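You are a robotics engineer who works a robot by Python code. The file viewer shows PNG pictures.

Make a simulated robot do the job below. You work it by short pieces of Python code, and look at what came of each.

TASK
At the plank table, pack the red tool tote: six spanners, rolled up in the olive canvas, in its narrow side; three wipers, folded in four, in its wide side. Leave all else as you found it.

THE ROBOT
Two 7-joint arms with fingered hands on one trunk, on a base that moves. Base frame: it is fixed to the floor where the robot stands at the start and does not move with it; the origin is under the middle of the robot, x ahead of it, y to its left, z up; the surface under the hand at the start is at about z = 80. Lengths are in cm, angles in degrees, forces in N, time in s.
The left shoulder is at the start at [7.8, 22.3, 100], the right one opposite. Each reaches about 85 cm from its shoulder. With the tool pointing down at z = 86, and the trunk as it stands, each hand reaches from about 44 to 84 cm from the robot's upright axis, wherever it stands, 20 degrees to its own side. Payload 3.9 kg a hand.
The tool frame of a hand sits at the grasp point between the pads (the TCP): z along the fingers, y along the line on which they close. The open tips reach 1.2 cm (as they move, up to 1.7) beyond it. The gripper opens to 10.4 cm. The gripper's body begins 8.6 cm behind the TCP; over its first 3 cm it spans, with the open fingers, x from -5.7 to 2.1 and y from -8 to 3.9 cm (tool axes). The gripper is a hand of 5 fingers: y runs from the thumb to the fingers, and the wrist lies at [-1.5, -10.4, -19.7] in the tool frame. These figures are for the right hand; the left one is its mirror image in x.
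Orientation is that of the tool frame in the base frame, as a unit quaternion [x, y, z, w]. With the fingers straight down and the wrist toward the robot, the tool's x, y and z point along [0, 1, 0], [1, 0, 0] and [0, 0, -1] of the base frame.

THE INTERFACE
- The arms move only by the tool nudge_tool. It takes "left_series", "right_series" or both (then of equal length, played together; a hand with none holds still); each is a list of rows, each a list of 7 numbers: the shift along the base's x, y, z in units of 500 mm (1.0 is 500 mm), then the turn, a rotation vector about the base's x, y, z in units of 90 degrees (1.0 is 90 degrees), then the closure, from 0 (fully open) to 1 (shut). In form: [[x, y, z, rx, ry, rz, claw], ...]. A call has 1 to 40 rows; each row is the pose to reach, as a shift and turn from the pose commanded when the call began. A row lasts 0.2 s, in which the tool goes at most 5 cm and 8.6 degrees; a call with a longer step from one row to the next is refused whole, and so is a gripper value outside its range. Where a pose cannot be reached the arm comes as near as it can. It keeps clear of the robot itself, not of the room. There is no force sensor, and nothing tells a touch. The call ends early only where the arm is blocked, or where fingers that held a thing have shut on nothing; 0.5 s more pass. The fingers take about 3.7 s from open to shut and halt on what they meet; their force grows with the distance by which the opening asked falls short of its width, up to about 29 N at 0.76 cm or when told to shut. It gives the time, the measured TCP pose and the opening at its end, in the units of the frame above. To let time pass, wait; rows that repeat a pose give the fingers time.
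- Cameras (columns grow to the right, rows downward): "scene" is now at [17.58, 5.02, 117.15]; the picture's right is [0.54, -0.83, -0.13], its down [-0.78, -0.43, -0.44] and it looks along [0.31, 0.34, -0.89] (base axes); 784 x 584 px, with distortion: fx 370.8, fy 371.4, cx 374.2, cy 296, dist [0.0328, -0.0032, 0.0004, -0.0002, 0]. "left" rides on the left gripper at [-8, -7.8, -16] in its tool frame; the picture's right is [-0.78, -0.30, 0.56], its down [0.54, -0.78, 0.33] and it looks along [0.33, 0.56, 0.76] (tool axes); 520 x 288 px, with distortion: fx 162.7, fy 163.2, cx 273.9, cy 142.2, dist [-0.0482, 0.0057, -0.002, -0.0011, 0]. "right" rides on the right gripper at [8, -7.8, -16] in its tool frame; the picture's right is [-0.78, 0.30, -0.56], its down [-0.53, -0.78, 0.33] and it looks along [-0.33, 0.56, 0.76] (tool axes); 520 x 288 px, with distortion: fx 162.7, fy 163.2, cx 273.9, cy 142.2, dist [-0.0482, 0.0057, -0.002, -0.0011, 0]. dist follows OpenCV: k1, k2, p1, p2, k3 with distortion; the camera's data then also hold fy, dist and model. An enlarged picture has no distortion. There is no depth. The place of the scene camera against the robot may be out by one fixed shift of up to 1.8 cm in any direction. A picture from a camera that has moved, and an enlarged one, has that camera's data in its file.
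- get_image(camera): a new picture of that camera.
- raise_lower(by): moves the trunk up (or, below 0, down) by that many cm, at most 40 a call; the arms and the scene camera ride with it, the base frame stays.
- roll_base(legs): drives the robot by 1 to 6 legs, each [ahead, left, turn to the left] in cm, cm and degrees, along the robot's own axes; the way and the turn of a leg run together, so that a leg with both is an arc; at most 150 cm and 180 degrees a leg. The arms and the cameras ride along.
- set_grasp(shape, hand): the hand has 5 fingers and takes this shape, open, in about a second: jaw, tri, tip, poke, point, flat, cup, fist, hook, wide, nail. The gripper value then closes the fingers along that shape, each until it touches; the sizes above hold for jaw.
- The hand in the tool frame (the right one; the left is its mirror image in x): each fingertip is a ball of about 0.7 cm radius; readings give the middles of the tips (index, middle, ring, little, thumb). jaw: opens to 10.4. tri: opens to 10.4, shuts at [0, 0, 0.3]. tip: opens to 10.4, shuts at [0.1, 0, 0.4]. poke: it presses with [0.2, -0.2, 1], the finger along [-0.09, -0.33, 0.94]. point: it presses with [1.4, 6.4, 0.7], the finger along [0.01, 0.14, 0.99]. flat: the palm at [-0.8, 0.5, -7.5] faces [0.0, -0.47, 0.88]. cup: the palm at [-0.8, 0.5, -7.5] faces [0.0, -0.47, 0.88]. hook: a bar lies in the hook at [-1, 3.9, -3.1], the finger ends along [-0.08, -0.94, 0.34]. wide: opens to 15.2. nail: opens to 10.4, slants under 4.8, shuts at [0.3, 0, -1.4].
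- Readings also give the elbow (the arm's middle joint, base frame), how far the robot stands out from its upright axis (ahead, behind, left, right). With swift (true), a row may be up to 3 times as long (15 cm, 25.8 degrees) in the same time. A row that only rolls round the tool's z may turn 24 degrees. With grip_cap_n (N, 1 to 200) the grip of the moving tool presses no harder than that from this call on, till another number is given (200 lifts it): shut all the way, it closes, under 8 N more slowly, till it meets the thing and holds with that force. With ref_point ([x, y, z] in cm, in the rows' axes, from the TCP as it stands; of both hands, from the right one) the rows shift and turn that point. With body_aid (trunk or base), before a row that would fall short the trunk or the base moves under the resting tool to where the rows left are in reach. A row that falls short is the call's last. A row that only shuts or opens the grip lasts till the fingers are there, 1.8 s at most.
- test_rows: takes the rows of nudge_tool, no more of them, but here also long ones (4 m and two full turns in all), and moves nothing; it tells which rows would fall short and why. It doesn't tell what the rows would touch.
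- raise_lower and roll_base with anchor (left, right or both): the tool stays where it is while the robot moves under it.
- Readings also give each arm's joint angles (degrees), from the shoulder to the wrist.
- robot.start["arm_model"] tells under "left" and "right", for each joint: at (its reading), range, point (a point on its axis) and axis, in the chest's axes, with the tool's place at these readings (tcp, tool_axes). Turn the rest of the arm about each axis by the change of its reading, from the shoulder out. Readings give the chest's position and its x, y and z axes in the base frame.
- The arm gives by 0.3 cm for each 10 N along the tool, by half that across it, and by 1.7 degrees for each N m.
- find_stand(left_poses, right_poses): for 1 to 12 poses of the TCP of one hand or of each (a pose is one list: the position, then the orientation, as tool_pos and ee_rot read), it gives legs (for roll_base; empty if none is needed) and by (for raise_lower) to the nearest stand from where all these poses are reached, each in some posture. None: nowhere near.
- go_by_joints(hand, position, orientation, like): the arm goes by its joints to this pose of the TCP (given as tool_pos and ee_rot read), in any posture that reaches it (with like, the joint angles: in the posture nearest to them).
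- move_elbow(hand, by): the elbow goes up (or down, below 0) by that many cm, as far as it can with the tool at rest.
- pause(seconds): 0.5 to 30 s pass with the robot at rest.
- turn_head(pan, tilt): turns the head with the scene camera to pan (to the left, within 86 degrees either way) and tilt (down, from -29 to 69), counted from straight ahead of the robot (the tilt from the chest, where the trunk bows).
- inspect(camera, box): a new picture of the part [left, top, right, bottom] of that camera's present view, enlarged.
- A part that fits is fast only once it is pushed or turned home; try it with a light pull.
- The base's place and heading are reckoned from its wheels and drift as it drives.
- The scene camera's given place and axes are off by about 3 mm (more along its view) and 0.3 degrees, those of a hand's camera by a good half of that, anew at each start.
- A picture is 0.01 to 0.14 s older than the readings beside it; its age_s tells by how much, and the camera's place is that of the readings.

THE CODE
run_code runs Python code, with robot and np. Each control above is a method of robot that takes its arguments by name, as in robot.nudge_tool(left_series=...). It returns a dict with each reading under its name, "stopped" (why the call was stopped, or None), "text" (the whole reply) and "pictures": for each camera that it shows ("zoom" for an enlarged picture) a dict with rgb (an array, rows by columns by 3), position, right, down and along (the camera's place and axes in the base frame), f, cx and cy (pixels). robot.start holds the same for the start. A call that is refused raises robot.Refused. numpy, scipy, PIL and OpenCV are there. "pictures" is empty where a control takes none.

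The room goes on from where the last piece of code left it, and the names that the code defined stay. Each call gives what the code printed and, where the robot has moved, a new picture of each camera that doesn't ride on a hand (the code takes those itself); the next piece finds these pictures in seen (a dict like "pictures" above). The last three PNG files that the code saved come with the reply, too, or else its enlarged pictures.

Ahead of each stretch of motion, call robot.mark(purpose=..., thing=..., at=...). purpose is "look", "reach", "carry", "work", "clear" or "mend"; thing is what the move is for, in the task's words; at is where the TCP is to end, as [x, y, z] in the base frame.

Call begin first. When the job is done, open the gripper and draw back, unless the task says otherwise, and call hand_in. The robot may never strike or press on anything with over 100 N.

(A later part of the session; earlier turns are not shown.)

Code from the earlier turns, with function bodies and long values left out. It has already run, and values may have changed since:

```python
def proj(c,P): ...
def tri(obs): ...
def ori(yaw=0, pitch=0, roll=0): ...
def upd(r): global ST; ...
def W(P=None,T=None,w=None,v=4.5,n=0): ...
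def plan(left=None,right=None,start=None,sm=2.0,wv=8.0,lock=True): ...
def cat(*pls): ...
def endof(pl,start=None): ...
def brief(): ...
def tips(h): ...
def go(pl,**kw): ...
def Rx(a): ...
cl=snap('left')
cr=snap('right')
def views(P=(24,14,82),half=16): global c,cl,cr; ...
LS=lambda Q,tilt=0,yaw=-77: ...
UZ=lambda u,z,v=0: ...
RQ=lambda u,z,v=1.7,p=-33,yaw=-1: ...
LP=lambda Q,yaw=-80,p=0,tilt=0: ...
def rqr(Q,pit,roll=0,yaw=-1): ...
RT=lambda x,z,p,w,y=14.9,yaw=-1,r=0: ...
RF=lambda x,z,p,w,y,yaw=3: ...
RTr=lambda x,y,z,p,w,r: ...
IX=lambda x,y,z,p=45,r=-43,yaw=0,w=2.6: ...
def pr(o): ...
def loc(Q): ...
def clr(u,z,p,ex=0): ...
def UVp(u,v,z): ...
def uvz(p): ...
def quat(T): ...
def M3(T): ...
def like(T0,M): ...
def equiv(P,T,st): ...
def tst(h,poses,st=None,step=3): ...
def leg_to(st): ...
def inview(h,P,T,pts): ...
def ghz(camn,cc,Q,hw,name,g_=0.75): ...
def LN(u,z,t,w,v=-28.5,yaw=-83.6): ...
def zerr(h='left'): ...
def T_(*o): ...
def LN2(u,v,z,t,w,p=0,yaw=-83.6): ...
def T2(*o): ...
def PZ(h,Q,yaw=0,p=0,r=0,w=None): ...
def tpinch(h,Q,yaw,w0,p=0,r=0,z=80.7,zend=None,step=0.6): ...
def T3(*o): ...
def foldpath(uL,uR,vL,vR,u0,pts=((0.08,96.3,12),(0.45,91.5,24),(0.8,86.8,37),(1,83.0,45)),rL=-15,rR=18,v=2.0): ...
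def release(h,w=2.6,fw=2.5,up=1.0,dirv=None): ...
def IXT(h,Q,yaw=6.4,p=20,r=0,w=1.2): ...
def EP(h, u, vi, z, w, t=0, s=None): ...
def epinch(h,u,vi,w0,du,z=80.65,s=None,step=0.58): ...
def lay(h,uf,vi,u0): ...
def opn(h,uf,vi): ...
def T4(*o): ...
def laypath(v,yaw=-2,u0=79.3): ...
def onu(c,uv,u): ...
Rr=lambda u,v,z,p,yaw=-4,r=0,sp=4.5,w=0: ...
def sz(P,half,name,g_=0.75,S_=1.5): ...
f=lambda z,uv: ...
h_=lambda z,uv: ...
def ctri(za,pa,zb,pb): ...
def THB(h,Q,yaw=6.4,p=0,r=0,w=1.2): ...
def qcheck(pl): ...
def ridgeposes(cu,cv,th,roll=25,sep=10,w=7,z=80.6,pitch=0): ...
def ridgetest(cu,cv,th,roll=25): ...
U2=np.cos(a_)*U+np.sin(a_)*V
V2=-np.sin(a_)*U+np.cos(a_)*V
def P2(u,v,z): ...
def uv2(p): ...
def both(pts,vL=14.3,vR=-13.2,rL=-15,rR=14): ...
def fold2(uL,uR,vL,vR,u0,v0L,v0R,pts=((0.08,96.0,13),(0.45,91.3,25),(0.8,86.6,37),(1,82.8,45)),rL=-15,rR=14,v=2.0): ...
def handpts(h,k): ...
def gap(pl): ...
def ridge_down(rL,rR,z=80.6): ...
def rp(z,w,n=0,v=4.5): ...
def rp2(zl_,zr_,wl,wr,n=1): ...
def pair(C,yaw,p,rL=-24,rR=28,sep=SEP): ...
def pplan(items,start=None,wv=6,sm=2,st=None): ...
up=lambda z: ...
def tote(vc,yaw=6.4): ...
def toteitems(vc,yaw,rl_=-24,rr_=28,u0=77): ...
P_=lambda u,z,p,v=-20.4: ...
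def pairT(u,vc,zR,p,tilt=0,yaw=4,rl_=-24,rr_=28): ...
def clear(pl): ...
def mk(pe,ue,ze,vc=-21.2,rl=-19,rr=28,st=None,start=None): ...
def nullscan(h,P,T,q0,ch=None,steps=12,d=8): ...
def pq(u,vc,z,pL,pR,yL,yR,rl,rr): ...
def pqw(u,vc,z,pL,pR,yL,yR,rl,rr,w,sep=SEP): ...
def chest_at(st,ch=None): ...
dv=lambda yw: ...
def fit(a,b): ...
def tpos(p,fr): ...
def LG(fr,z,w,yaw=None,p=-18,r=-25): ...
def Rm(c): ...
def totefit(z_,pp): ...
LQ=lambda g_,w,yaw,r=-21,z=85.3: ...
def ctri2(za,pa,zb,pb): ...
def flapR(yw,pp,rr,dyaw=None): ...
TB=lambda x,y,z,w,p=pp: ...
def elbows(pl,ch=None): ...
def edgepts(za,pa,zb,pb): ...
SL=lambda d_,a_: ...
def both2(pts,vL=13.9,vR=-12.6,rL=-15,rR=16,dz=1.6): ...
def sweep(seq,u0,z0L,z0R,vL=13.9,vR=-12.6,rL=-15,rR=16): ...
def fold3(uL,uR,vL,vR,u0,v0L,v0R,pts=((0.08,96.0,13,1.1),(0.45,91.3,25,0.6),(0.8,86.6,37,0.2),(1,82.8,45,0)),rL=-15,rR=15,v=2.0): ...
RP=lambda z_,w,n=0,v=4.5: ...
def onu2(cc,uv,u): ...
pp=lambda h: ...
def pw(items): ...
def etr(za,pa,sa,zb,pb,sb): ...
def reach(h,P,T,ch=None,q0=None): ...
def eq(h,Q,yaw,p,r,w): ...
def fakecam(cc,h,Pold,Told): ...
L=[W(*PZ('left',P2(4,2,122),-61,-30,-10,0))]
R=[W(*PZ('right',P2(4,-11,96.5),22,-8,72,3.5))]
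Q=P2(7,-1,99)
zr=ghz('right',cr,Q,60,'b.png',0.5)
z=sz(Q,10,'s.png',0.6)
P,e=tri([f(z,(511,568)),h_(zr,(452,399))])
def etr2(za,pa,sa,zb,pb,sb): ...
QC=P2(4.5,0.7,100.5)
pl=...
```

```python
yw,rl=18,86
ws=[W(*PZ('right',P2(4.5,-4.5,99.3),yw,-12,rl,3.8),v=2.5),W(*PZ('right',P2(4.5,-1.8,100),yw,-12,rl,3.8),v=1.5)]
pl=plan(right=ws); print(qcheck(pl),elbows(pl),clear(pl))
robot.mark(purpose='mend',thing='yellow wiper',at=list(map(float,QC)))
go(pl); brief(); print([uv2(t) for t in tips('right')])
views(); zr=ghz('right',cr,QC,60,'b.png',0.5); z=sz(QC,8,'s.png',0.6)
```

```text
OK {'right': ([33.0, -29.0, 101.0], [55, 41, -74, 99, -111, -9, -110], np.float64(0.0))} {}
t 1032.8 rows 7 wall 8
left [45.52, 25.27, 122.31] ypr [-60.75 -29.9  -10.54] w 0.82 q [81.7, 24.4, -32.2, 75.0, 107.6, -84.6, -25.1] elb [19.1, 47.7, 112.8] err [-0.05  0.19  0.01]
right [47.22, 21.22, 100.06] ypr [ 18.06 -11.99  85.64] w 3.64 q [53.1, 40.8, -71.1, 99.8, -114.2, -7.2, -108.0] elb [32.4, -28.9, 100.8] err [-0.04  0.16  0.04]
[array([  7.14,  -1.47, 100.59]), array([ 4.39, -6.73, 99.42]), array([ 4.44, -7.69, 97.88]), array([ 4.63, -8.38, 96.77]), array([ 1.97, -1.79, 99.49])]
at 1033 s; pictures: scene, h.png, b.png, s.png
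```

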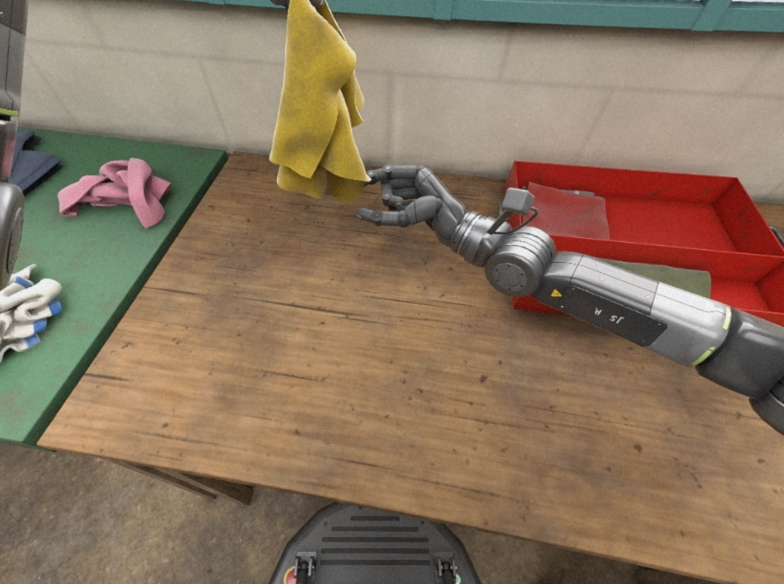

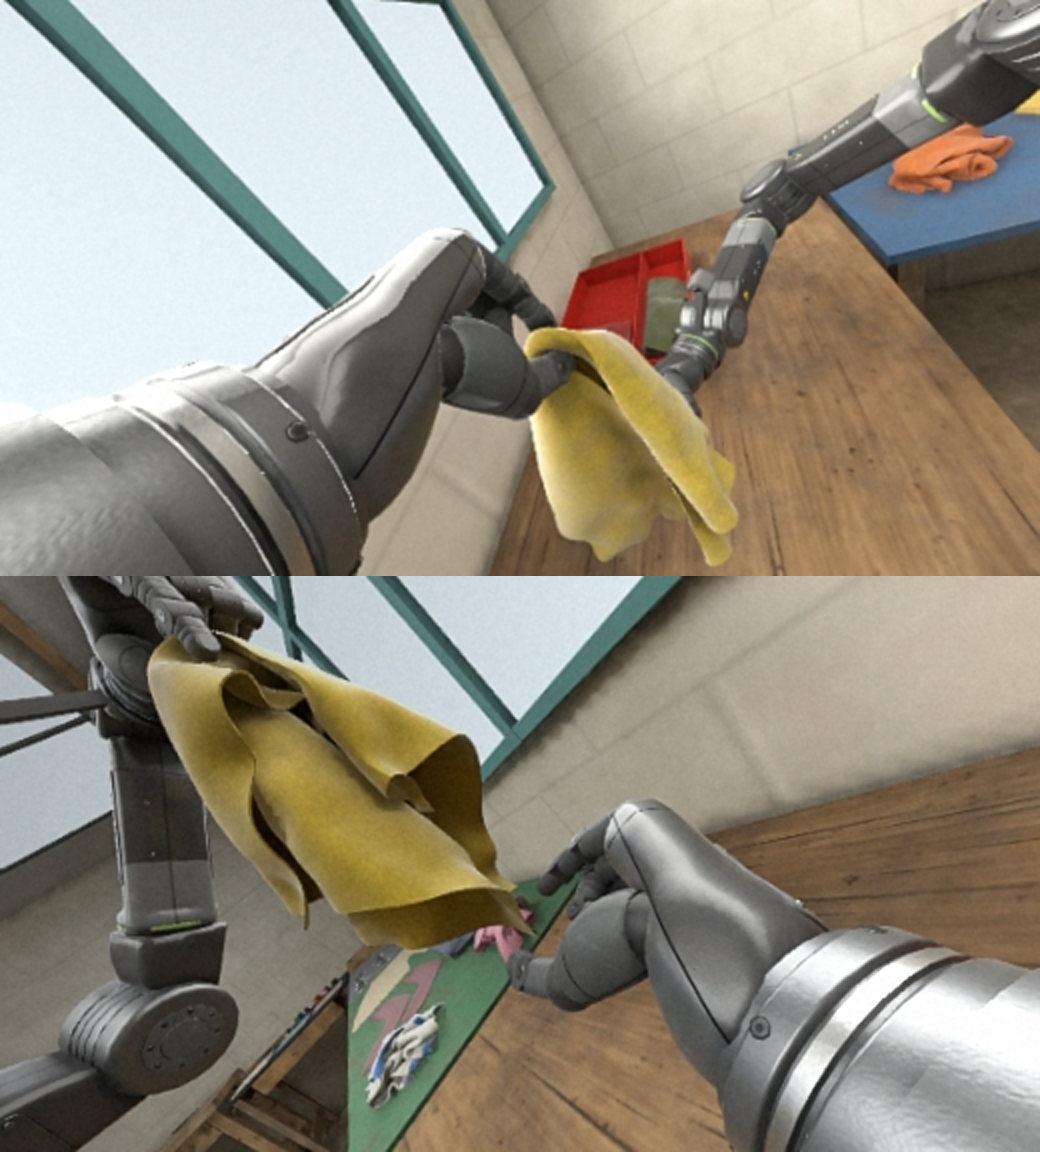

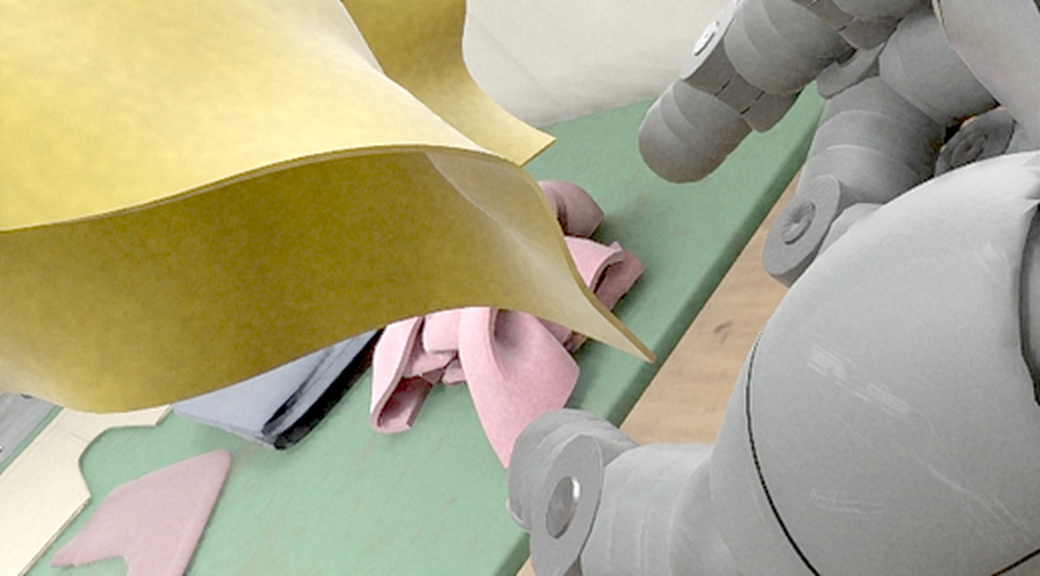

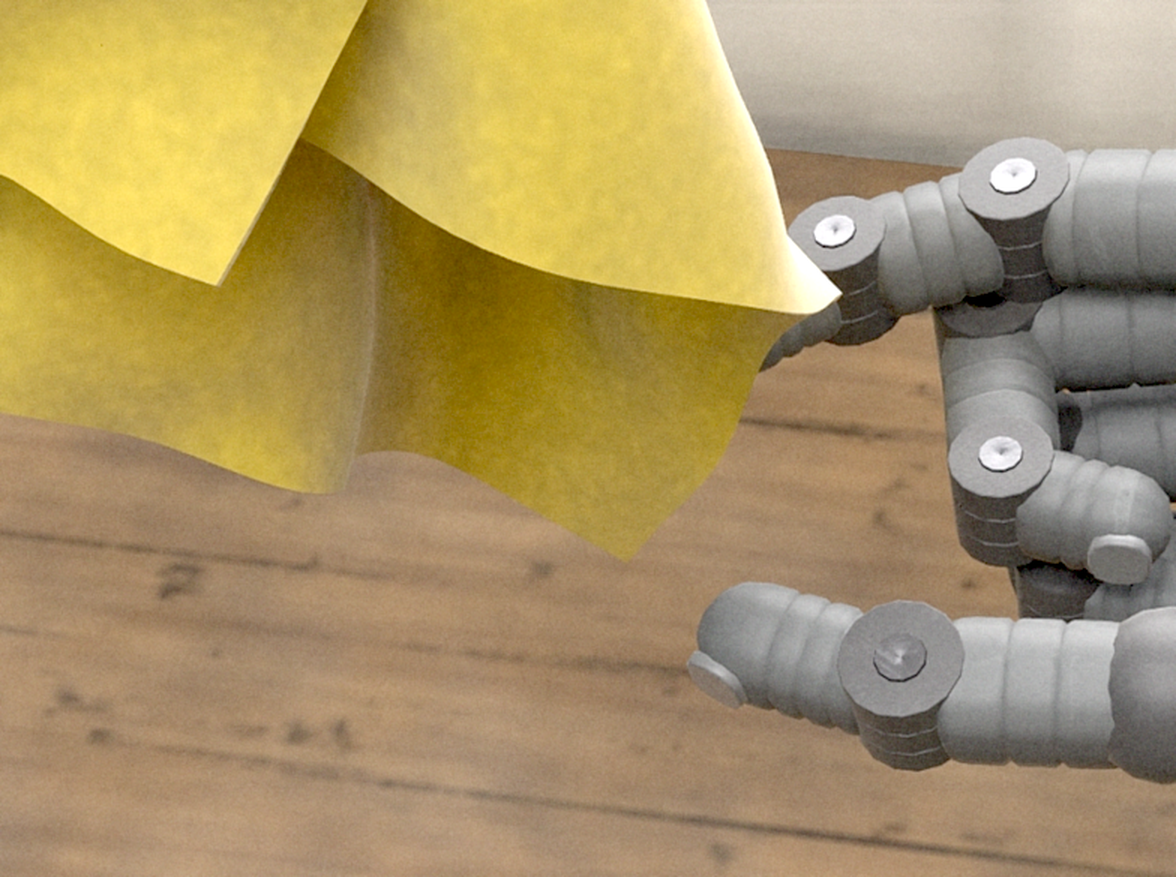

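```python
P,e=tri([f(z,(627,562)),h_(zr,(653,360))]); print('corner',uv2(P),np.round(e,2))
Pt,e=tri([f(z,(745,630)),h_(zr,(563,468))]); print('thumb',uv2(Pt),np.round(e,2),uv2(tips('right')[4]))
print(proj(z,tips('right')[4])*1.5,proj(zr,tips('right')[4])*2,proj(z,QC)*1.5,proj(zr,QC)*2)
print('side');Ea=etr2(z,[(670,518),(718,465),(745,400),(780,335)],1.5,zr,[(653,358),(600,305),(575,255),(550,200),(520,165),(470,150)],2)
print('bottom');Eb=etr2(z,[(560,525),(490,485),(430,458),(385,451)],1.5,zr,[(651,362),(590,340),(530,315),(480,307),(400,320),(300,355)],2)
```

```text
corner [ 4.9   0.41 98.18] [0.09 0.09]
thumb [ 1.93 -1.38 99.48] [0. 0.] [ 1.97 -1.79 99.49]
[775.98 627.3 ] [580.73 463.77] [594.37 441.83] [531.1 291. ]
side
(670, 518) [ 4.64 -0.25 99.07] 0.0 [633. 338.]
(718, 465) [  4.32  -0.97 100.27] 0.0 [595. 296.]
(745, 400) [  4.44  -1.36 101.25] 0.0 [568. 240.]
(780, 335) [  4.44  -1.85 102.31] 0.0 [535. 182.]
bottom
(560, 525) [ 5.06  1.33 98.59] 0.0 [609. 347.]
(490, 485) [ 5.12  2.26 99.24] 0.0 [554. 325.]
(430, 458) [ 5.13  3.05 99.7 ] 0.0 [511. 312.]
(385, 451) [ 5.28  3.69 99.69] 0.0 [498. 310.]
at 1033 s; pictures: none, as the robot has not moved
```

```python
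QC=P2(4.6,0.8,100.6)
pl=plan(right=[W(*PZ('right',QC,yw,-12,rl,3.4),v=1.2),W(*PZ('right',QC,yw,-12,rl,0))]); print(qcheck(pl))
go(pl,grip_cap_n=15); brief(); print([uv2(t) for t in tips('right')])
views(); zr=ghz('right',cr,QC,60,'b.png',0.5); z=sz(QC,8,'s.png',0.6)
```

```text
OK
t 1037.7 rows 11 wall 21
left [45.52, 25.29, 122.31] ypr [-60.75 -29.9  -10.54] w 0.82 q [81.7, 24.4, -32.2, 75.0, 107.6, -84.6, -25.1] elb [19.1, 47.7, 112.8] err [-0.05  0.21  0.01]
right [46.59, 23.65, 100.6] ypr [ 18.18 -12.1   85.61] w 0.0 q [47.7, 35.2, -62.6, 99.4, -114.4, -0.4, -113.0] elb [31.5, -26.5, 97.9] err [-0.03  0.06 -0.02]
[array([  5.18,   1.1 , 100.75]), array([  4.48,  -4.98, 100.04]), array([ 4.41, -5.86, 98.46]), array([ 4.66, -6.43, 97.4 ]), array([  3.77,   0.89, 100.42])]
at 1038 s; pictures: scene, h.png, b.png, s.png
```

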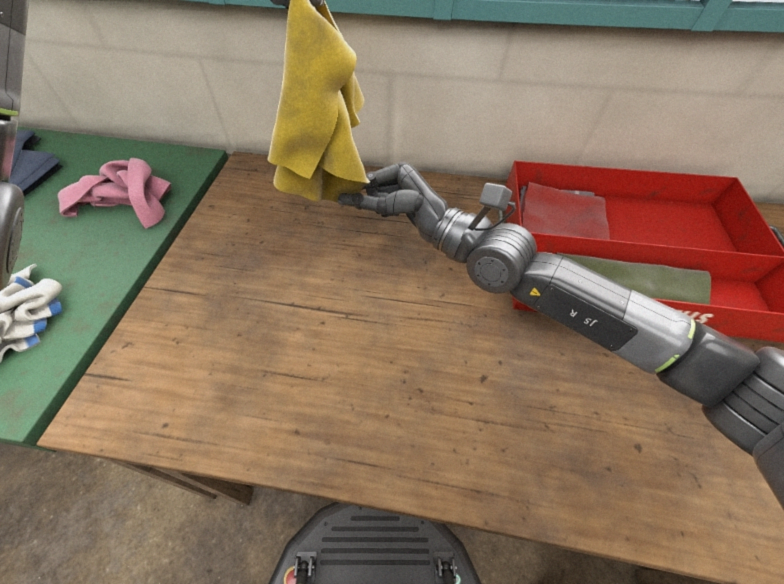

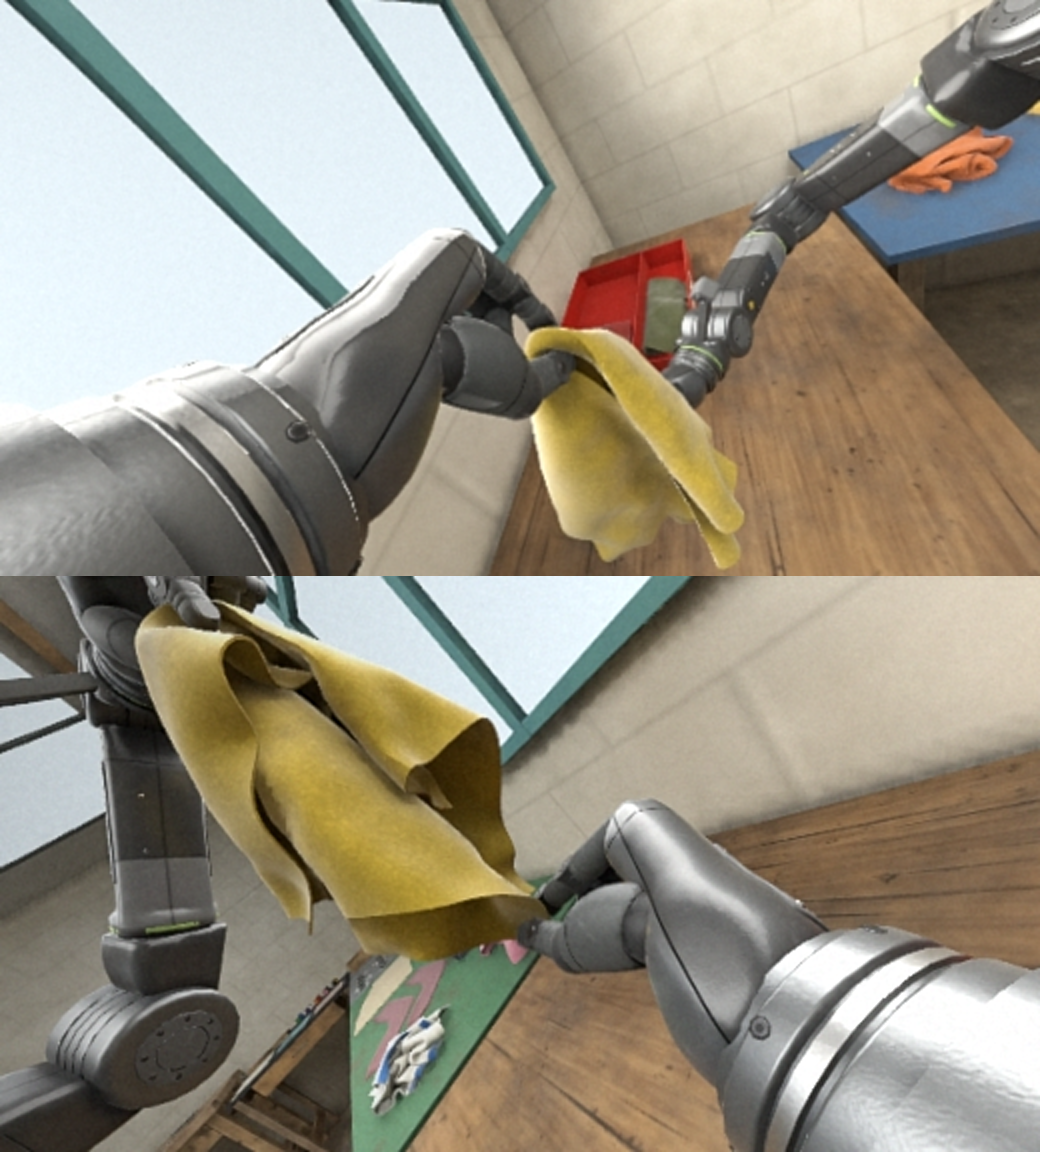

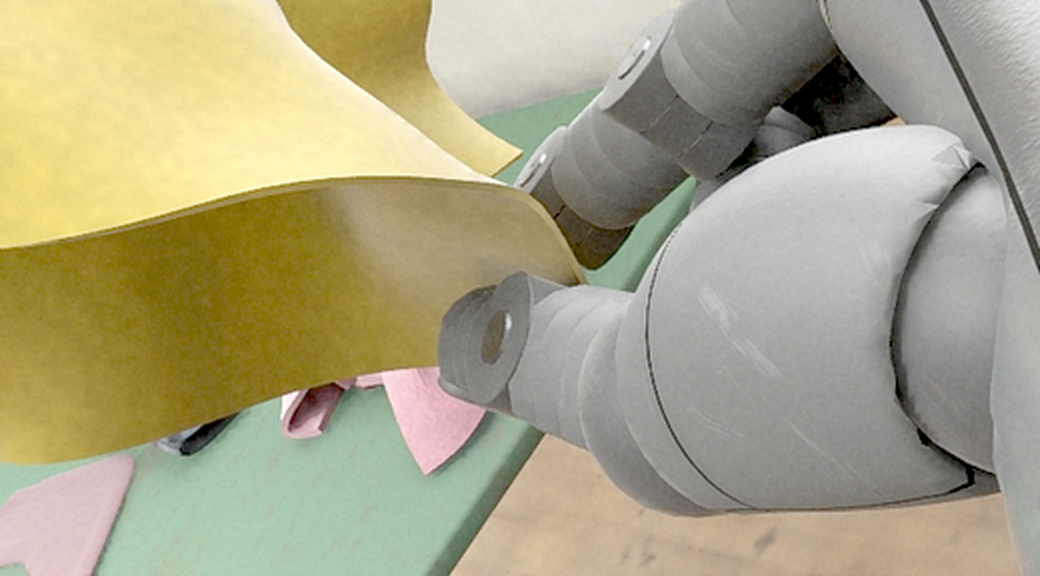

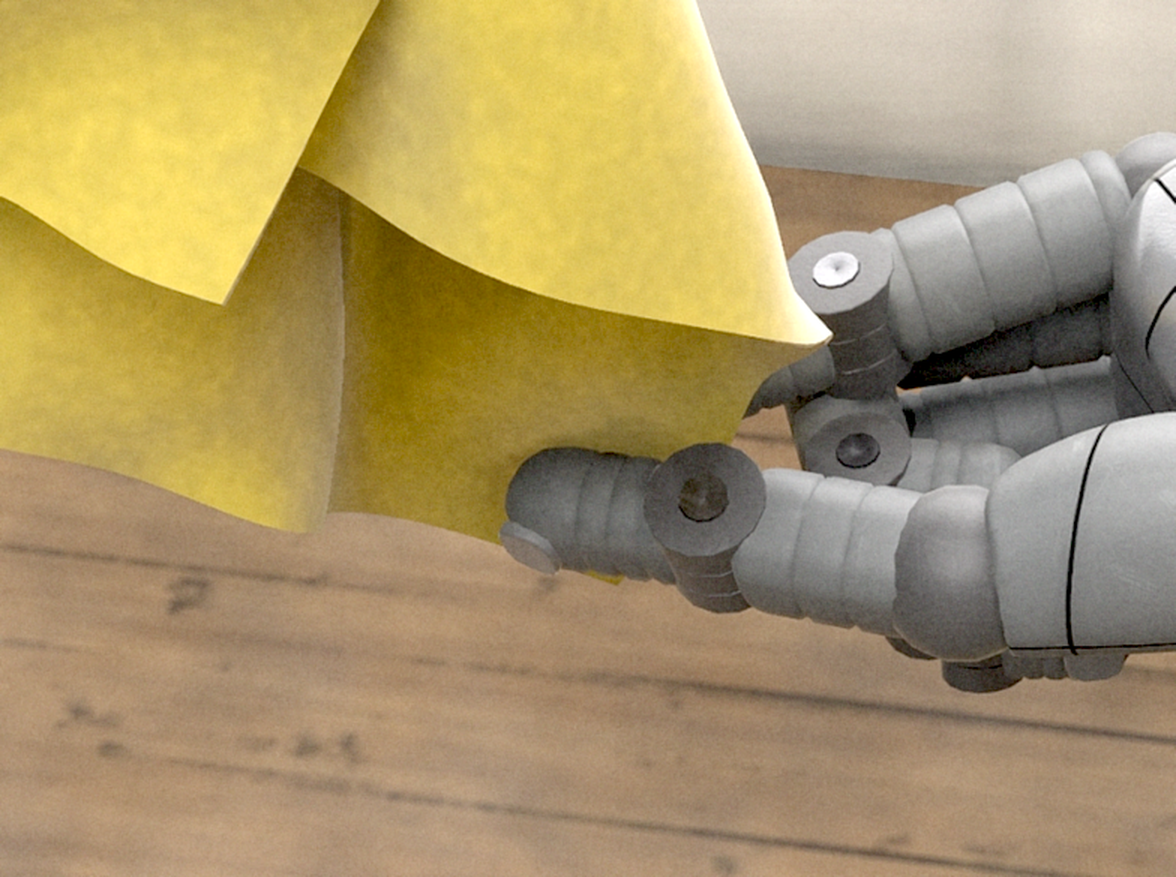

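```python
R=[W(*PZ('right',P2(5.5,-7,107),18,-15,60,0),v=2.6),W(*PZ('right',P2(8,-8.5,117),18,-22,22,0),v=2.6),W(*PZ('right',P2(9,-7,123),18,-28,-5,0),v=2.2)]
L=[W(*PZ('left',P2(4,7,119),-55,-28,-12,0),v=2.6),W(*PZ('left',P2(5,8,112),-45,-24,-16,0),v=2.6),W(*PZ('left',P2(7,5,107),-35,-20,-20,0),v=2.2)]
pl=plan(left=L,right=R,wv=7)
print(len(pl['left']),gap(pl),qcheck(pl),elbows(pl),clear(pl))
print([round(float(np.linalg.norm(a[0]-b[0])),1) for a,b in zip(pl['left'],pl['right'])])
```

```text
16 [18.9, 17.9, 17.1, 16.6, 16.4, 15.7, 14.6, 14.1, 13.9, 13.7, 13.5, 13.2, 12.3, 12.0, 11.7, 11.3] OK {'left': ([14.0, 51.0, 105.0], [65, 33, -37, 87, 94, -71, -10], np.float64(0.0)), 'right': ([31.0, -27.0, 97.0], [103, 18, -67, 99, -142, 99, -117], np.float64(0.0))} {}
[21.2, 20.0, 18.8, 18.4, 18.3, 17.6, 16.7, 16.2, 16.2, 16.8, 17.4, 17.7, 18.1, 18.9, 19.8, 20.2]
at 1038 s; pictures: scene
```

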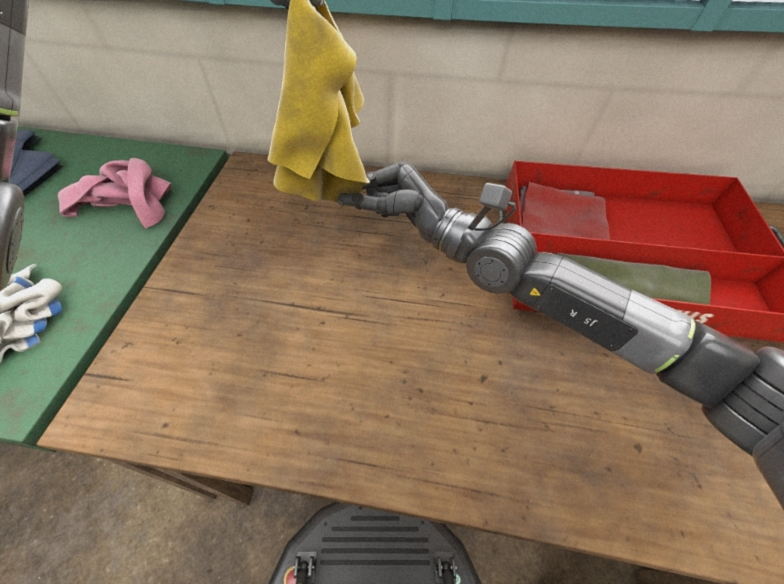

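```python
e0=endof(pl)
L2=[W(*PZ('left',P2(7,5.5,107),-35,-20,-20,3.6)),W(*PZ('left',P2(5,10,109),-20,-20,-30,3.8),v=2.0),W(*PZ('left',P2(3,16,105),10,-15,-50,3.8),v=3)]
pl2=plan(left=L2,start=e0); pl2['right']=[e0['right']]*len(pl2['left'])
full=cat(pl,pl2); print(qcheck(full),elbows(full),min(gap(full)))
robot.mark(purpose='mend',thing='yellow wiper',at=list(map(float,P2(9,-7,123))))
go(full); upd(robot.pause(seconds=2)); brief()
Q=P2(9,-5,103)
views(); z=sz(Q,27,'s.png',0.7)
```

```text
OK {'left': ([-2.0, 56.0, 103.0], [36, 58, -21, 109, 92, -46, 29], np.float64(0.0)), 'right': ([31.0, -27.0, 97.0], [103, 18, -67, 99, -142, 99, -117], np.float64(0.0))} 11.3
t 1046.2 rows 31 wall 39
left [40.56, 38.43, 105.2] ypr [ 10.24 -14.76 -50.5 ] w 3.76 q [35.6, 58.3, -21.7, 109.4, 92.0, -45.2, 29.5] elb [-3.1, 56.6, 103.0] err [-0.02  0.13 -0.02]
right [52.74, 17.74, 123.36] ypr [ 18.19 -27.85  -5.39] w 0.0 q [105.2, 19.7, -70.1, 99.4, -139.3, 97.4, -115.2] elb [38.8, -15.7, 124.5] err [-0.03  0.08  0.05]
at 1049 s; pictures: scene, h.png, s.png
```

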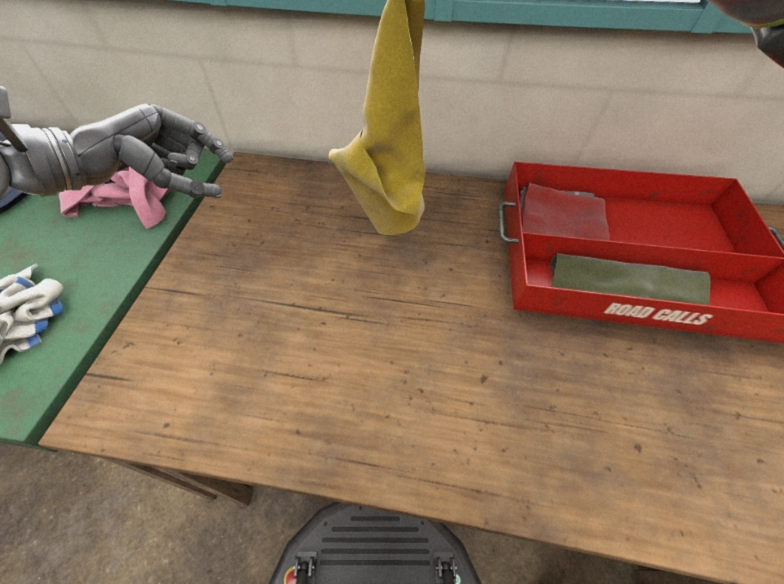

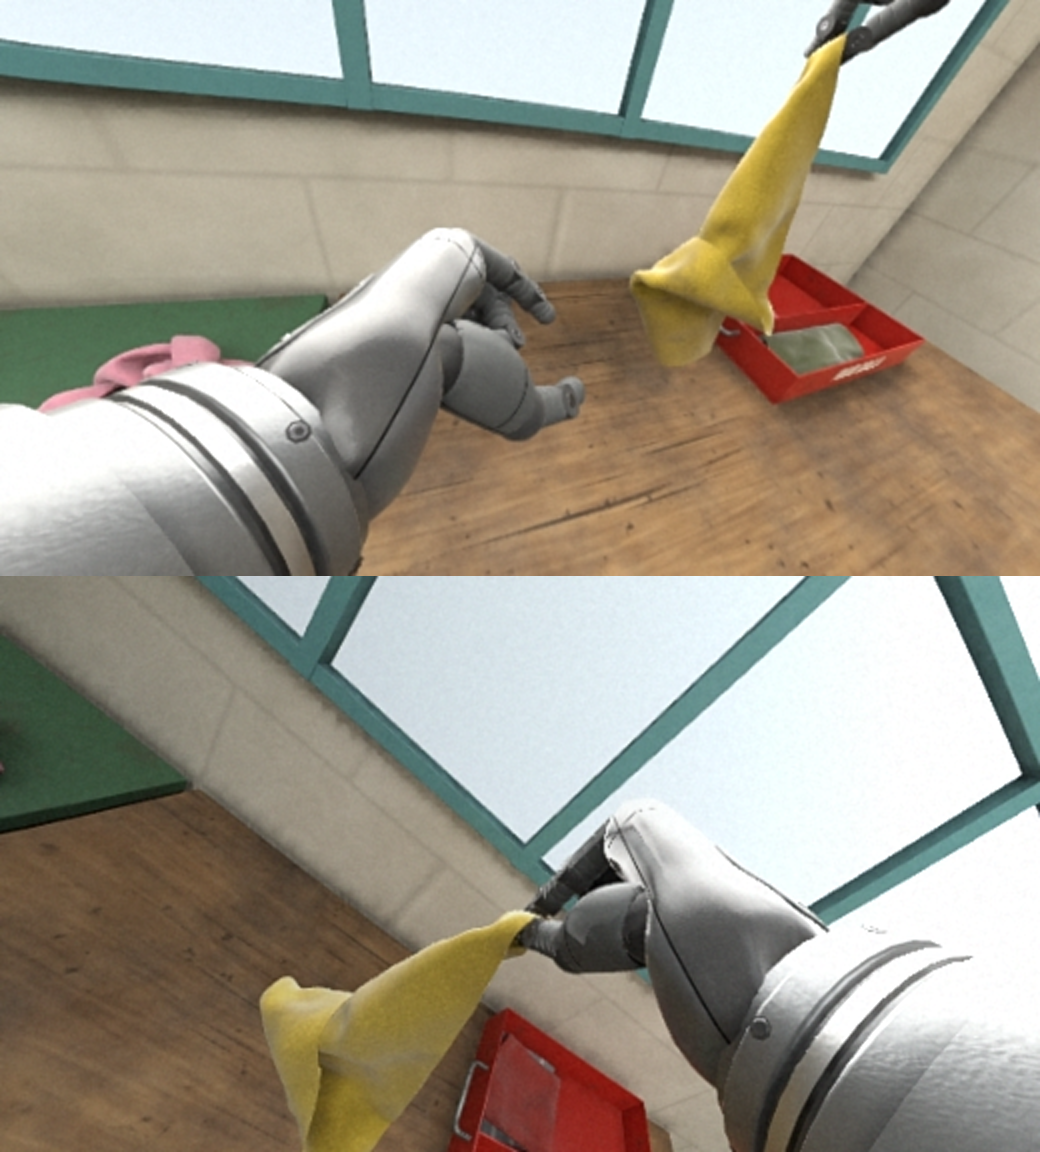

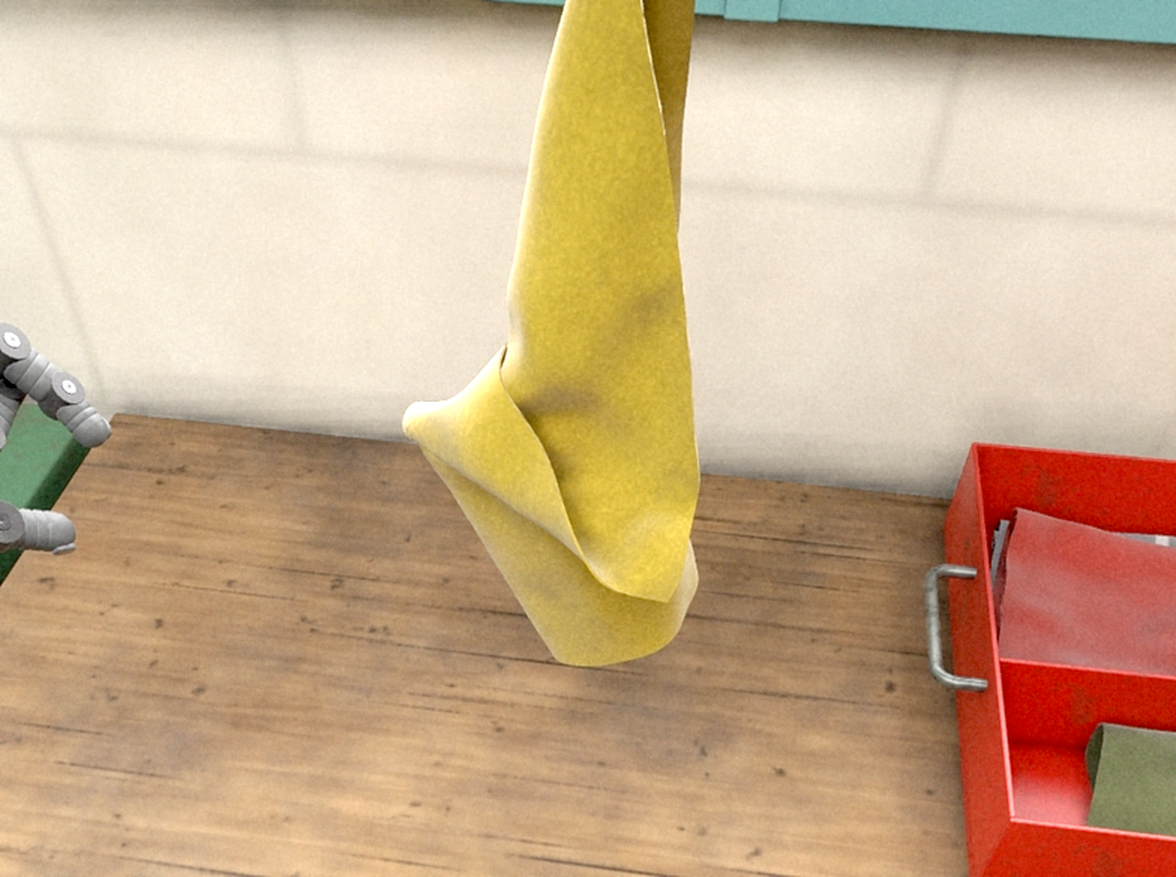

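```python
Q=P2(8,-4,99)
zl=ghz('left',cl,Q,70,'a.png',0.6); zr=ghz('right',cr,Q,80,'b.png',0.55); z=sz(Q,12,'s.png',0.7)
```

```text
at 1050 s; pictures: a.png, b.png, s.png
```

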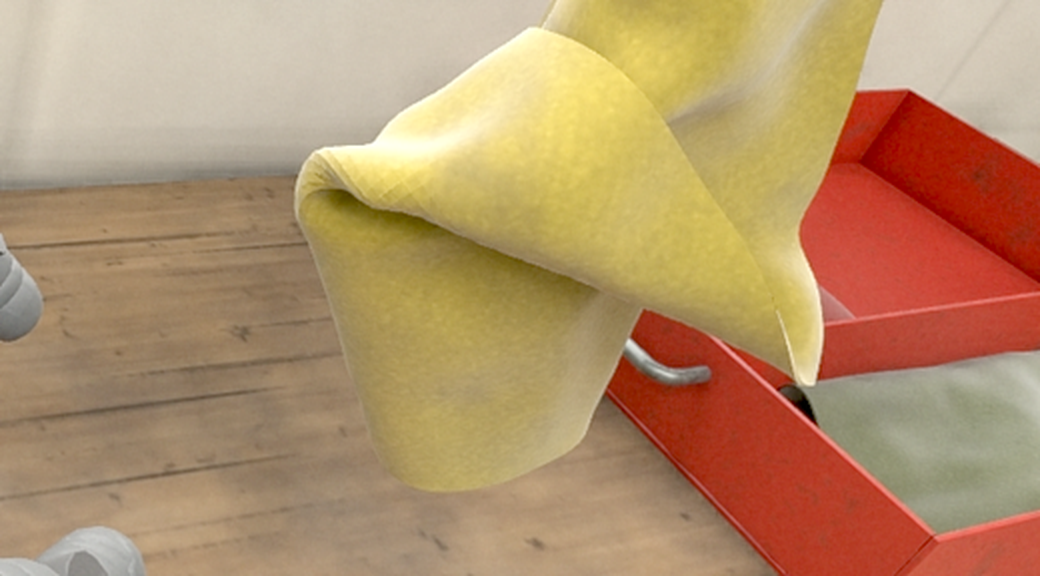

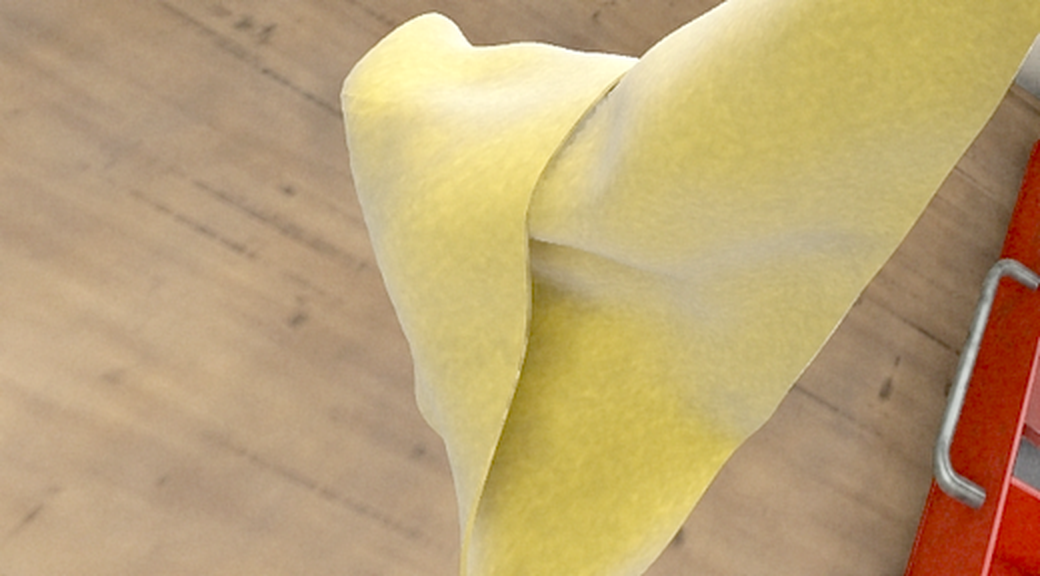

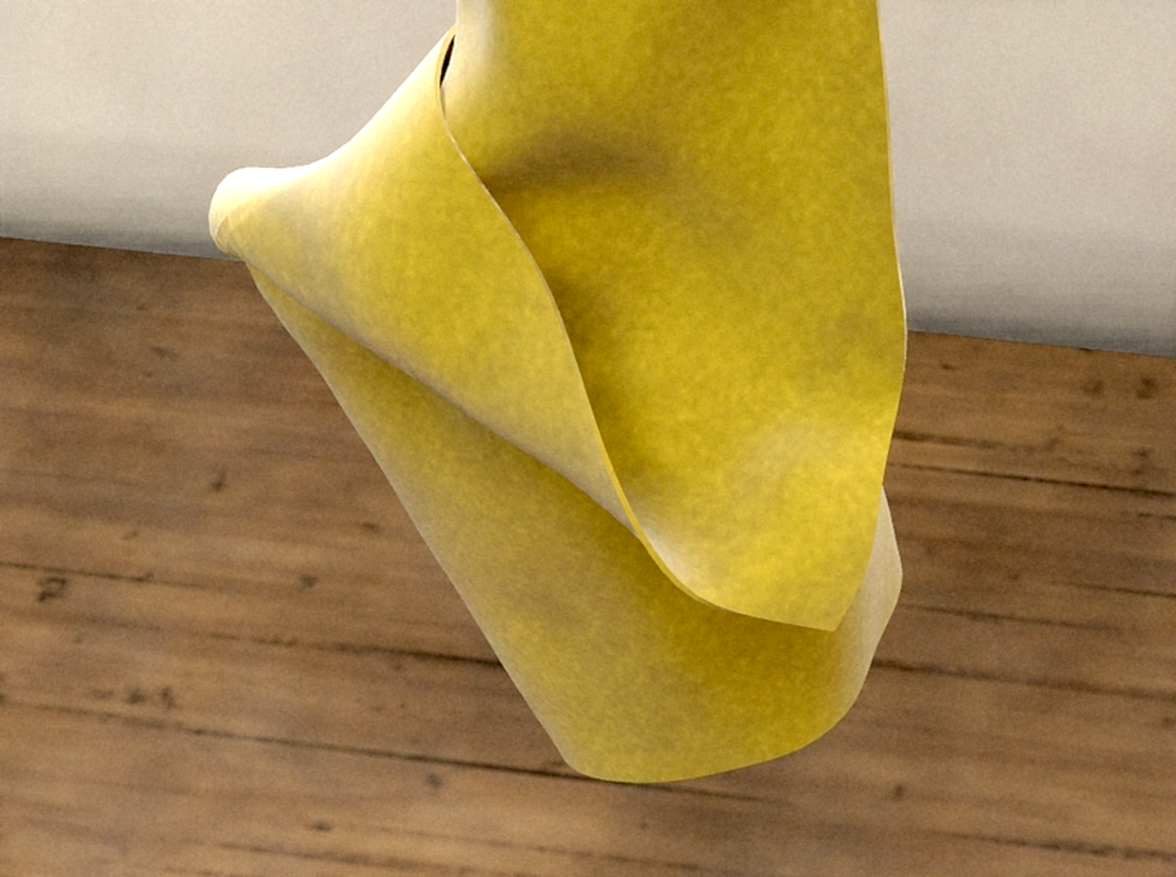

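```python
P,e=tri([f(z,(836,630)),h_(zl,(808,385))]); print('B',uv2(P),np.round(e,2),np.linalg.norm(P-pp('right')))
for v2 in (-7,-14,-22):
  for yw,p,rl in ((-20,-30,0),(-45,-30,0),(-45,-45,10),(-70,-30,20),(-70,-55,20),(10,-50,-40),(30,-40,-50)):
    pl=plan(right=[W(*PZ('right',P2(11,v2,123),yw,p,rl,0))]); print(v2,yw,p,rl,elbows(pl))
```

```text
B [ 1.3  -8.54 99.86] [0.07 0.07] 24.441267236029137
-7 -20 -30 0 {'right': ([39.0, -15.0, 125.0], [116, 3, -89, 76, -136, 113, -89], np.float64(0.0))}
-7 -45 -30 0 {'right': ([39.0, -15.0, 125.0], [126, -17, -118, 43, -107, 113, -81], np.float64(0.0))}
-7 -45 -45 10 {'right': ([39.0, -15.0, 125.0], [128, -13, -120, 64, -117, 113, -66], np.float64(0.0))}
-7 -70 -30 20 {'right': ([39.0, -15.0, 124.0], [129, -21, -130, 43, -94, 113, -57], np.float64(1.0))}
-7 -70 -55 20 {'right': ([39.0, -15.0, 125.0], [130, -21, -135, 58, -108, 113, -59], np.float64(3.7))}
-7 10 -50 -40 {'right': ([39.0, -15.0, 125.0], [121, -5, -110, 80, -144, 113, -100], np.float64(0.0))}
-7 30 -40 -50 {'right': ([39.0, -15.0, 125.0], [112, 5, -95, 91, -159, 109, -123], np.float64(0.0))}
-14 -20 -30 0 {'right': ([39.0, -15.0, 124.0], [115, 14, -87, 86, -137, 113, -91], np.float64(0.0))}
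-14 -45 -30 0 {'right': ([39.0, -15.0, 125.0], [129, -3, -116, 61, -108, 113, -76], np.float64(0.0))}
-14 -45 -45 10 {'right': ([39.0, -15.0, 124.0], [130, -1, -119, 78, -120, 113, -63], np.float64(0.0))}
-14 -70 -30 20 {'right': ([39.0, -15.0, 124.0], [132, -11, -129, 56, -96, 113, -53], np.float64(0.0))}
-14 -70 -55 20 {'right': ([39.0, -15.0, 124.0], [131, -21, -145, 59, -101, 113, -57], np.float64(0.6))}
-14 10 -50 -40 {'right': ([39.0, -15.0, 125.0], [122, 7, -111, 92, -147, 113, -99], np.float64(0.0))}
-14 30 -40 -50 {'right': ([39.0, -16.0, 125.0], [112, 18, -94, 101, -161, 107, -124], np.float64(0.0))}
-22 -20 -30 0 {'right': ([39.0, -16.0, 124.0], [110, 27, -80, 95, -144, 113, -98], np.float64(0.0))}
-22 -45 -30 0 {'right': ([39.0, -16.0, 124.0], [129, 10, -114, 74, -115, 113, -76], np.float64(0.0))}
-22 -45 -45 10 {'right': ([39.0, -16.0, 124.0], [130, 13, -118, 90, -127, 113, -63], np.float64(0.0))}
-22 -70 -30 20 {'right': ([39.0, -16.0, 124.0], [133, 4, -125, 71, -104, 113, -51], np.float64(0.0))}
-22 -70 -55 20 {'right': ([39.0, -16.0, 124.0], [134, -8, -143, 74, -107, 113, -51], np.float64(0.0))}
-22 10 -50 -40 {'right': ([39.0, -16.0, 125.0], [117, 23, -105, 102, -159, 113, -107], np.float64(0.0))}
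-22 30 -40 -50 {'right': ([39.0, -16.0, 125.0], [112, 31, -94, 110, -162, 102, -126], np.float64(0.0))}
at 1050 s; pictures: none, as the robot has not moved
```

```python
for pos in ((6,0,102),(10,-4,102),(12,6,102)):
  for yw,p,rl in ((50,-10,-55),(50,-10,-80),(70,-10,-55),(70,-10,-80),(90,-10,-60),(90,0,-80),(70,10,-70)):
    pl=plan(left=[W(*PZ('left',P2(*pos),yw,p,rl,3.5))]); print(pos,yw,p,rl,elbows(pl))
print()
for pos in ((11,-7,124),(14,-10,124),(12,-2,124)):
  for yw,p,rl in ((-20,-50,-40),(-45,-45,-20),(-45,-50,-40),(-60,-40,0),(-30,-60,-45)):
    T=M3(ori(yw,p,rl)); x=T[:,0]; ang=np.degrees(np.arctan2(x@V2,x@U2))
    pl=plan(right=[W(*PZ('right',P2(*pos),yw,p,rl,0))]); print(pos,yw,p,rl,'exit',round(ang),round(x[2],2),elbows(pl))
```

```text
(6, 0, 102) 50 -10 -55 {'left': ([9.0, 42.0, 92.0], [37, 19, -39, 123, -1, -77, 97], np.float64(0.0))}
(6, 0, 102) 50 -10 -80 {'left': ([1.0, 32.0, 85.0], [14, 6, -20, 120, 0, -40, 86], np.float64(0.0))}
(6, 0, 102) 70 -10 -55 {'left': ([12.0, 37.0, 91.0], [38, 8, -46, 119, -25, -95, 106], np.float64(0.0))}
(6, 0, 102) 70 -10 -80 {'left': ([1.0, 28.0, 85.0], [7, -12, -23, 119, -39, -43, 98], np.float64(0.0))}
(6, 0, 102) 90 -10 -60 {'left': ([10.0, 36.0, 89.0], [35, -4, -48, 109, -49, -102, 113], np.float64(0.0))}
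(6, 0, 102) 90 0 -80 {'left': ([2.0, 30.0, 85.0], [11, -20, -31, 111, -68, -63, 124], np.float64(0.0))}
(6, 0, 102) 70 10 -70 {'left': ([8.0, 33.0, 88.0], [28, 5, -35, 122, -19, -83, 118], np.float64(0.0))}
(10, -4, 102) 50 -10 -55 {'left': ([13.0, 39.0, 93.0], [42, 12, -42, 111, -4, -74, 97], np.float64(0.0))}
(10, -4, 102) 50 -10 -80 {'left': ([5.0, 30.0, 86.0], [20, 0, -23, 109, -4, -38, 86], np.float64(0.0))}
(10, -4, 102) 70 -10 -55 {'left': ([13.0, 37.0, 92.0], [42, 2, -47, 107, -26, -91, 108], np.float64(0.0))}
(10, -4, 102) 70 -10 -80 {'left': ([4.0, 26.0, 86.0], [14, -17, -23, 107, -45, -41, 102], np.float64(0.0))}
(10, -4, 102) 90 -10 -60 {'left': ([10.0, 37.0, 90.0], [40, -10, -47, 95, -49, -98, 118], np.float64(0.0))}
(10, -4, 102) 90 0 -80 {'left': ([5.0, 28.0, 86.0], [20, -21, -33, 98, -69, -66, 131], np.float64(0.0))}
(10, -4, 102) 70 10 -70 {'left': ([10.0, 34.0, 89.0], [33, -1, -36, 110, -21, -80, 120], np.float64(0.0))}
(12, 6, 102) 50 -10 -55 {'left': ([9.0, 45.0, 94.0], [40, 26, -33, 113, 10, -66, 93], np.float64(0.0))}
(12, 6, 102) 50 -10 -80 {'left': ([4.0, 37.0, 87.0], [21, 14, -15, 109, 15, -35, 81], np.float64(0.0))}
(12, 6, 102) 70 -10 -55 {'left': ([12.0, 40.0, 92.0], [40, 15, -38, 113, -15, -84, 104], np.float64(0.0))}
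(12, 6, 102) 70 -10 -80 {'left': ([4.0, 28.0, 86.0], [16, -6, -13, 112, -25, -41, 93], np.float64(0.0))}
(12, 6, 102) 90 -10 -60 {'left': ([10.0, 39.0, 90.0], [38, 2, -39, 105, -40, -93, 113], np.float64(0.0))}
(12, 6, 102) 90 0 -80 {'left': ([5.0, 29.0, 86.0], [19, -16, -19, 107, -57, -57, 119], np.float64(0.0))}
(12, 6, 102) 70 10 -70 {'left': ([9.0, 38.0, 90.0], [32, 12, -27, 114, -7, -75, 116], np.float64(0.0))}

(11, -7, 124) -20 -50 -40 exit 21 -0.41 {'right': ([39.0, -15.0, 125.0], [125, -21, -130, 50, -119, 113, -103], np.float64(3.3))}
(11, -7, 124) -45 -45 -20 exit 14 -0.24 {'right': ([39.0, -15.0, 125.0], [128, -21, -132, 45, -105, 113, -90], np.float64(5.0))}
(11, -7, 124) -45 -50 -40 exit -4 -0.41 {'right': ([39.0, -15.0, 125.0], [126, -21, -138, 45, -106, 113, -101], np.float64(10.3))}
(11, -7, 124) -60 -40 0 exit 14 0.0 {'right': ([39.0, -15.0, 125.0], [129, -21, -132, 44, -98, 113, -75], np.float64(3.9))}
(11, -7, 124) -30 -60 -45 exit 3 -0.35 {'right': ([39.0, -15.0, 125.0], [124, -21, -136, 49, -121, 113, -102], np.float64(8.2))}
(14, -10, 124) -20 -50 -40 exit 21 -0.41 {'right': ([39.0, -15.0, 125.0], [115, -21, -123, 36, -137, 113, -112], np.float64(1.5))}
(14, -10, 124) -45 -45 -20 exit 14 -0.24 {'right': ([39.0, -15.0, 125.0], [119, -21, -128, 33, -119, 113, -98], np.float64(3.8))}
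(14, -10, 124) -45 -50 -40 exit -4 -0.41 {'right': ([39.0, -15.0, 125.0], [116, -21, -133, 30, -125, 113, -112], np.float64(8.8))}
(14, -10, 124) -60 -40 0 exit 14 0.0 {'right': ([39.0, -15.0, 125.0], [122, -21, -130, 32, -109, 113, -83], np.float64(2.8))}
(14, -10, 124) -30 -60 -45 exit 3 -0.35 {'right': ([31.0, 6.0, 123.0], [106, -21, -115, 27, -162, 113, -119], np.float64(5.9))}
(12, -2, 124) -20 -50 -40 exit 21 -0.41 {'right': ([39.0, -15.0, 125.0], [119, -21, -116, 47, -136, 113, -108], np.float64(5.9))}
(12, -2, 124) -45 -45 -20 exit 14 -0.24 {'right': ([39.0, -15.0, 125.0], [124, -21, -121, 44, -116, 113, -91], np.float64(7.8))}
(12, -2, 124) -45 -50 -40 exit -4 -0.41 {'right': ([39.0, -15.0, 125.0], [123, -21, -127, 44, -118, 113, -104], np.float64(13.0))}
(12, -2, 124) -60 -40 0 exit 14 0.0 {'right': ([39.0, -15.0, 125.0], [126, -21, -122, 43, -108, 113, -75], np.float64(6.6))}
(12, -2, 124) -30 -60 -45 exit 3 -0.35 {'right': ([39.0, -15.0, 125.0], [109, -21, -110, 39, -162, 113, -118], np.float64(10.4))}
at 1050 s; pictures: none, as the robot has not moved
```

```python
pl=plan(right=[W(*PZ('right',P2(13,-10,123),-20,-35,-5,0))],wv=5,sm=4)
print(qcheck(pl),elbows(pl))
zr=ghz('right',cr,pp('right')-up(2),50,'a.png',0.55)
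go(pl,grip_cap_n=1.2); upd(robot.pause(seconds=1.5)); brief()
Q=P2(13,-9,105)
views(); zr=ghz('right',cr,pp('right')-up(2),50,'b.png',0.55); z=sz(Q,24,'s.png',0.7)
```

```text
OK {'right': ([39.0, -15.0, 124.0], [115, 3, -91, 74, -142, 113, -94], np.float64(0.0))}
t 1052.6 rows 12 wall 12
left [40.56, 38.43, 105.19] ypr [ 10.24 -14.76 -50.5 ] w 3.76 q [36.5, 59.0, -22.8, 109.6, 92.5, -44.5, 29.8] elb [-3.2, 56.8, 103.2] err [-0.02  0.13 -0.03]
right [57.37, 16.12, 123.35] ypr [-19.78 -34.99  -5.1 ] w 0.0 q [123.8, 2.7, -103.4, 74.2, -127.6, 106.8, -87.0] elb [33.9, -7.1, 133.4] err [-0.07  0.09  0.06]
at 1055 s; pictures: scene, h.png, b.png, s.png
```

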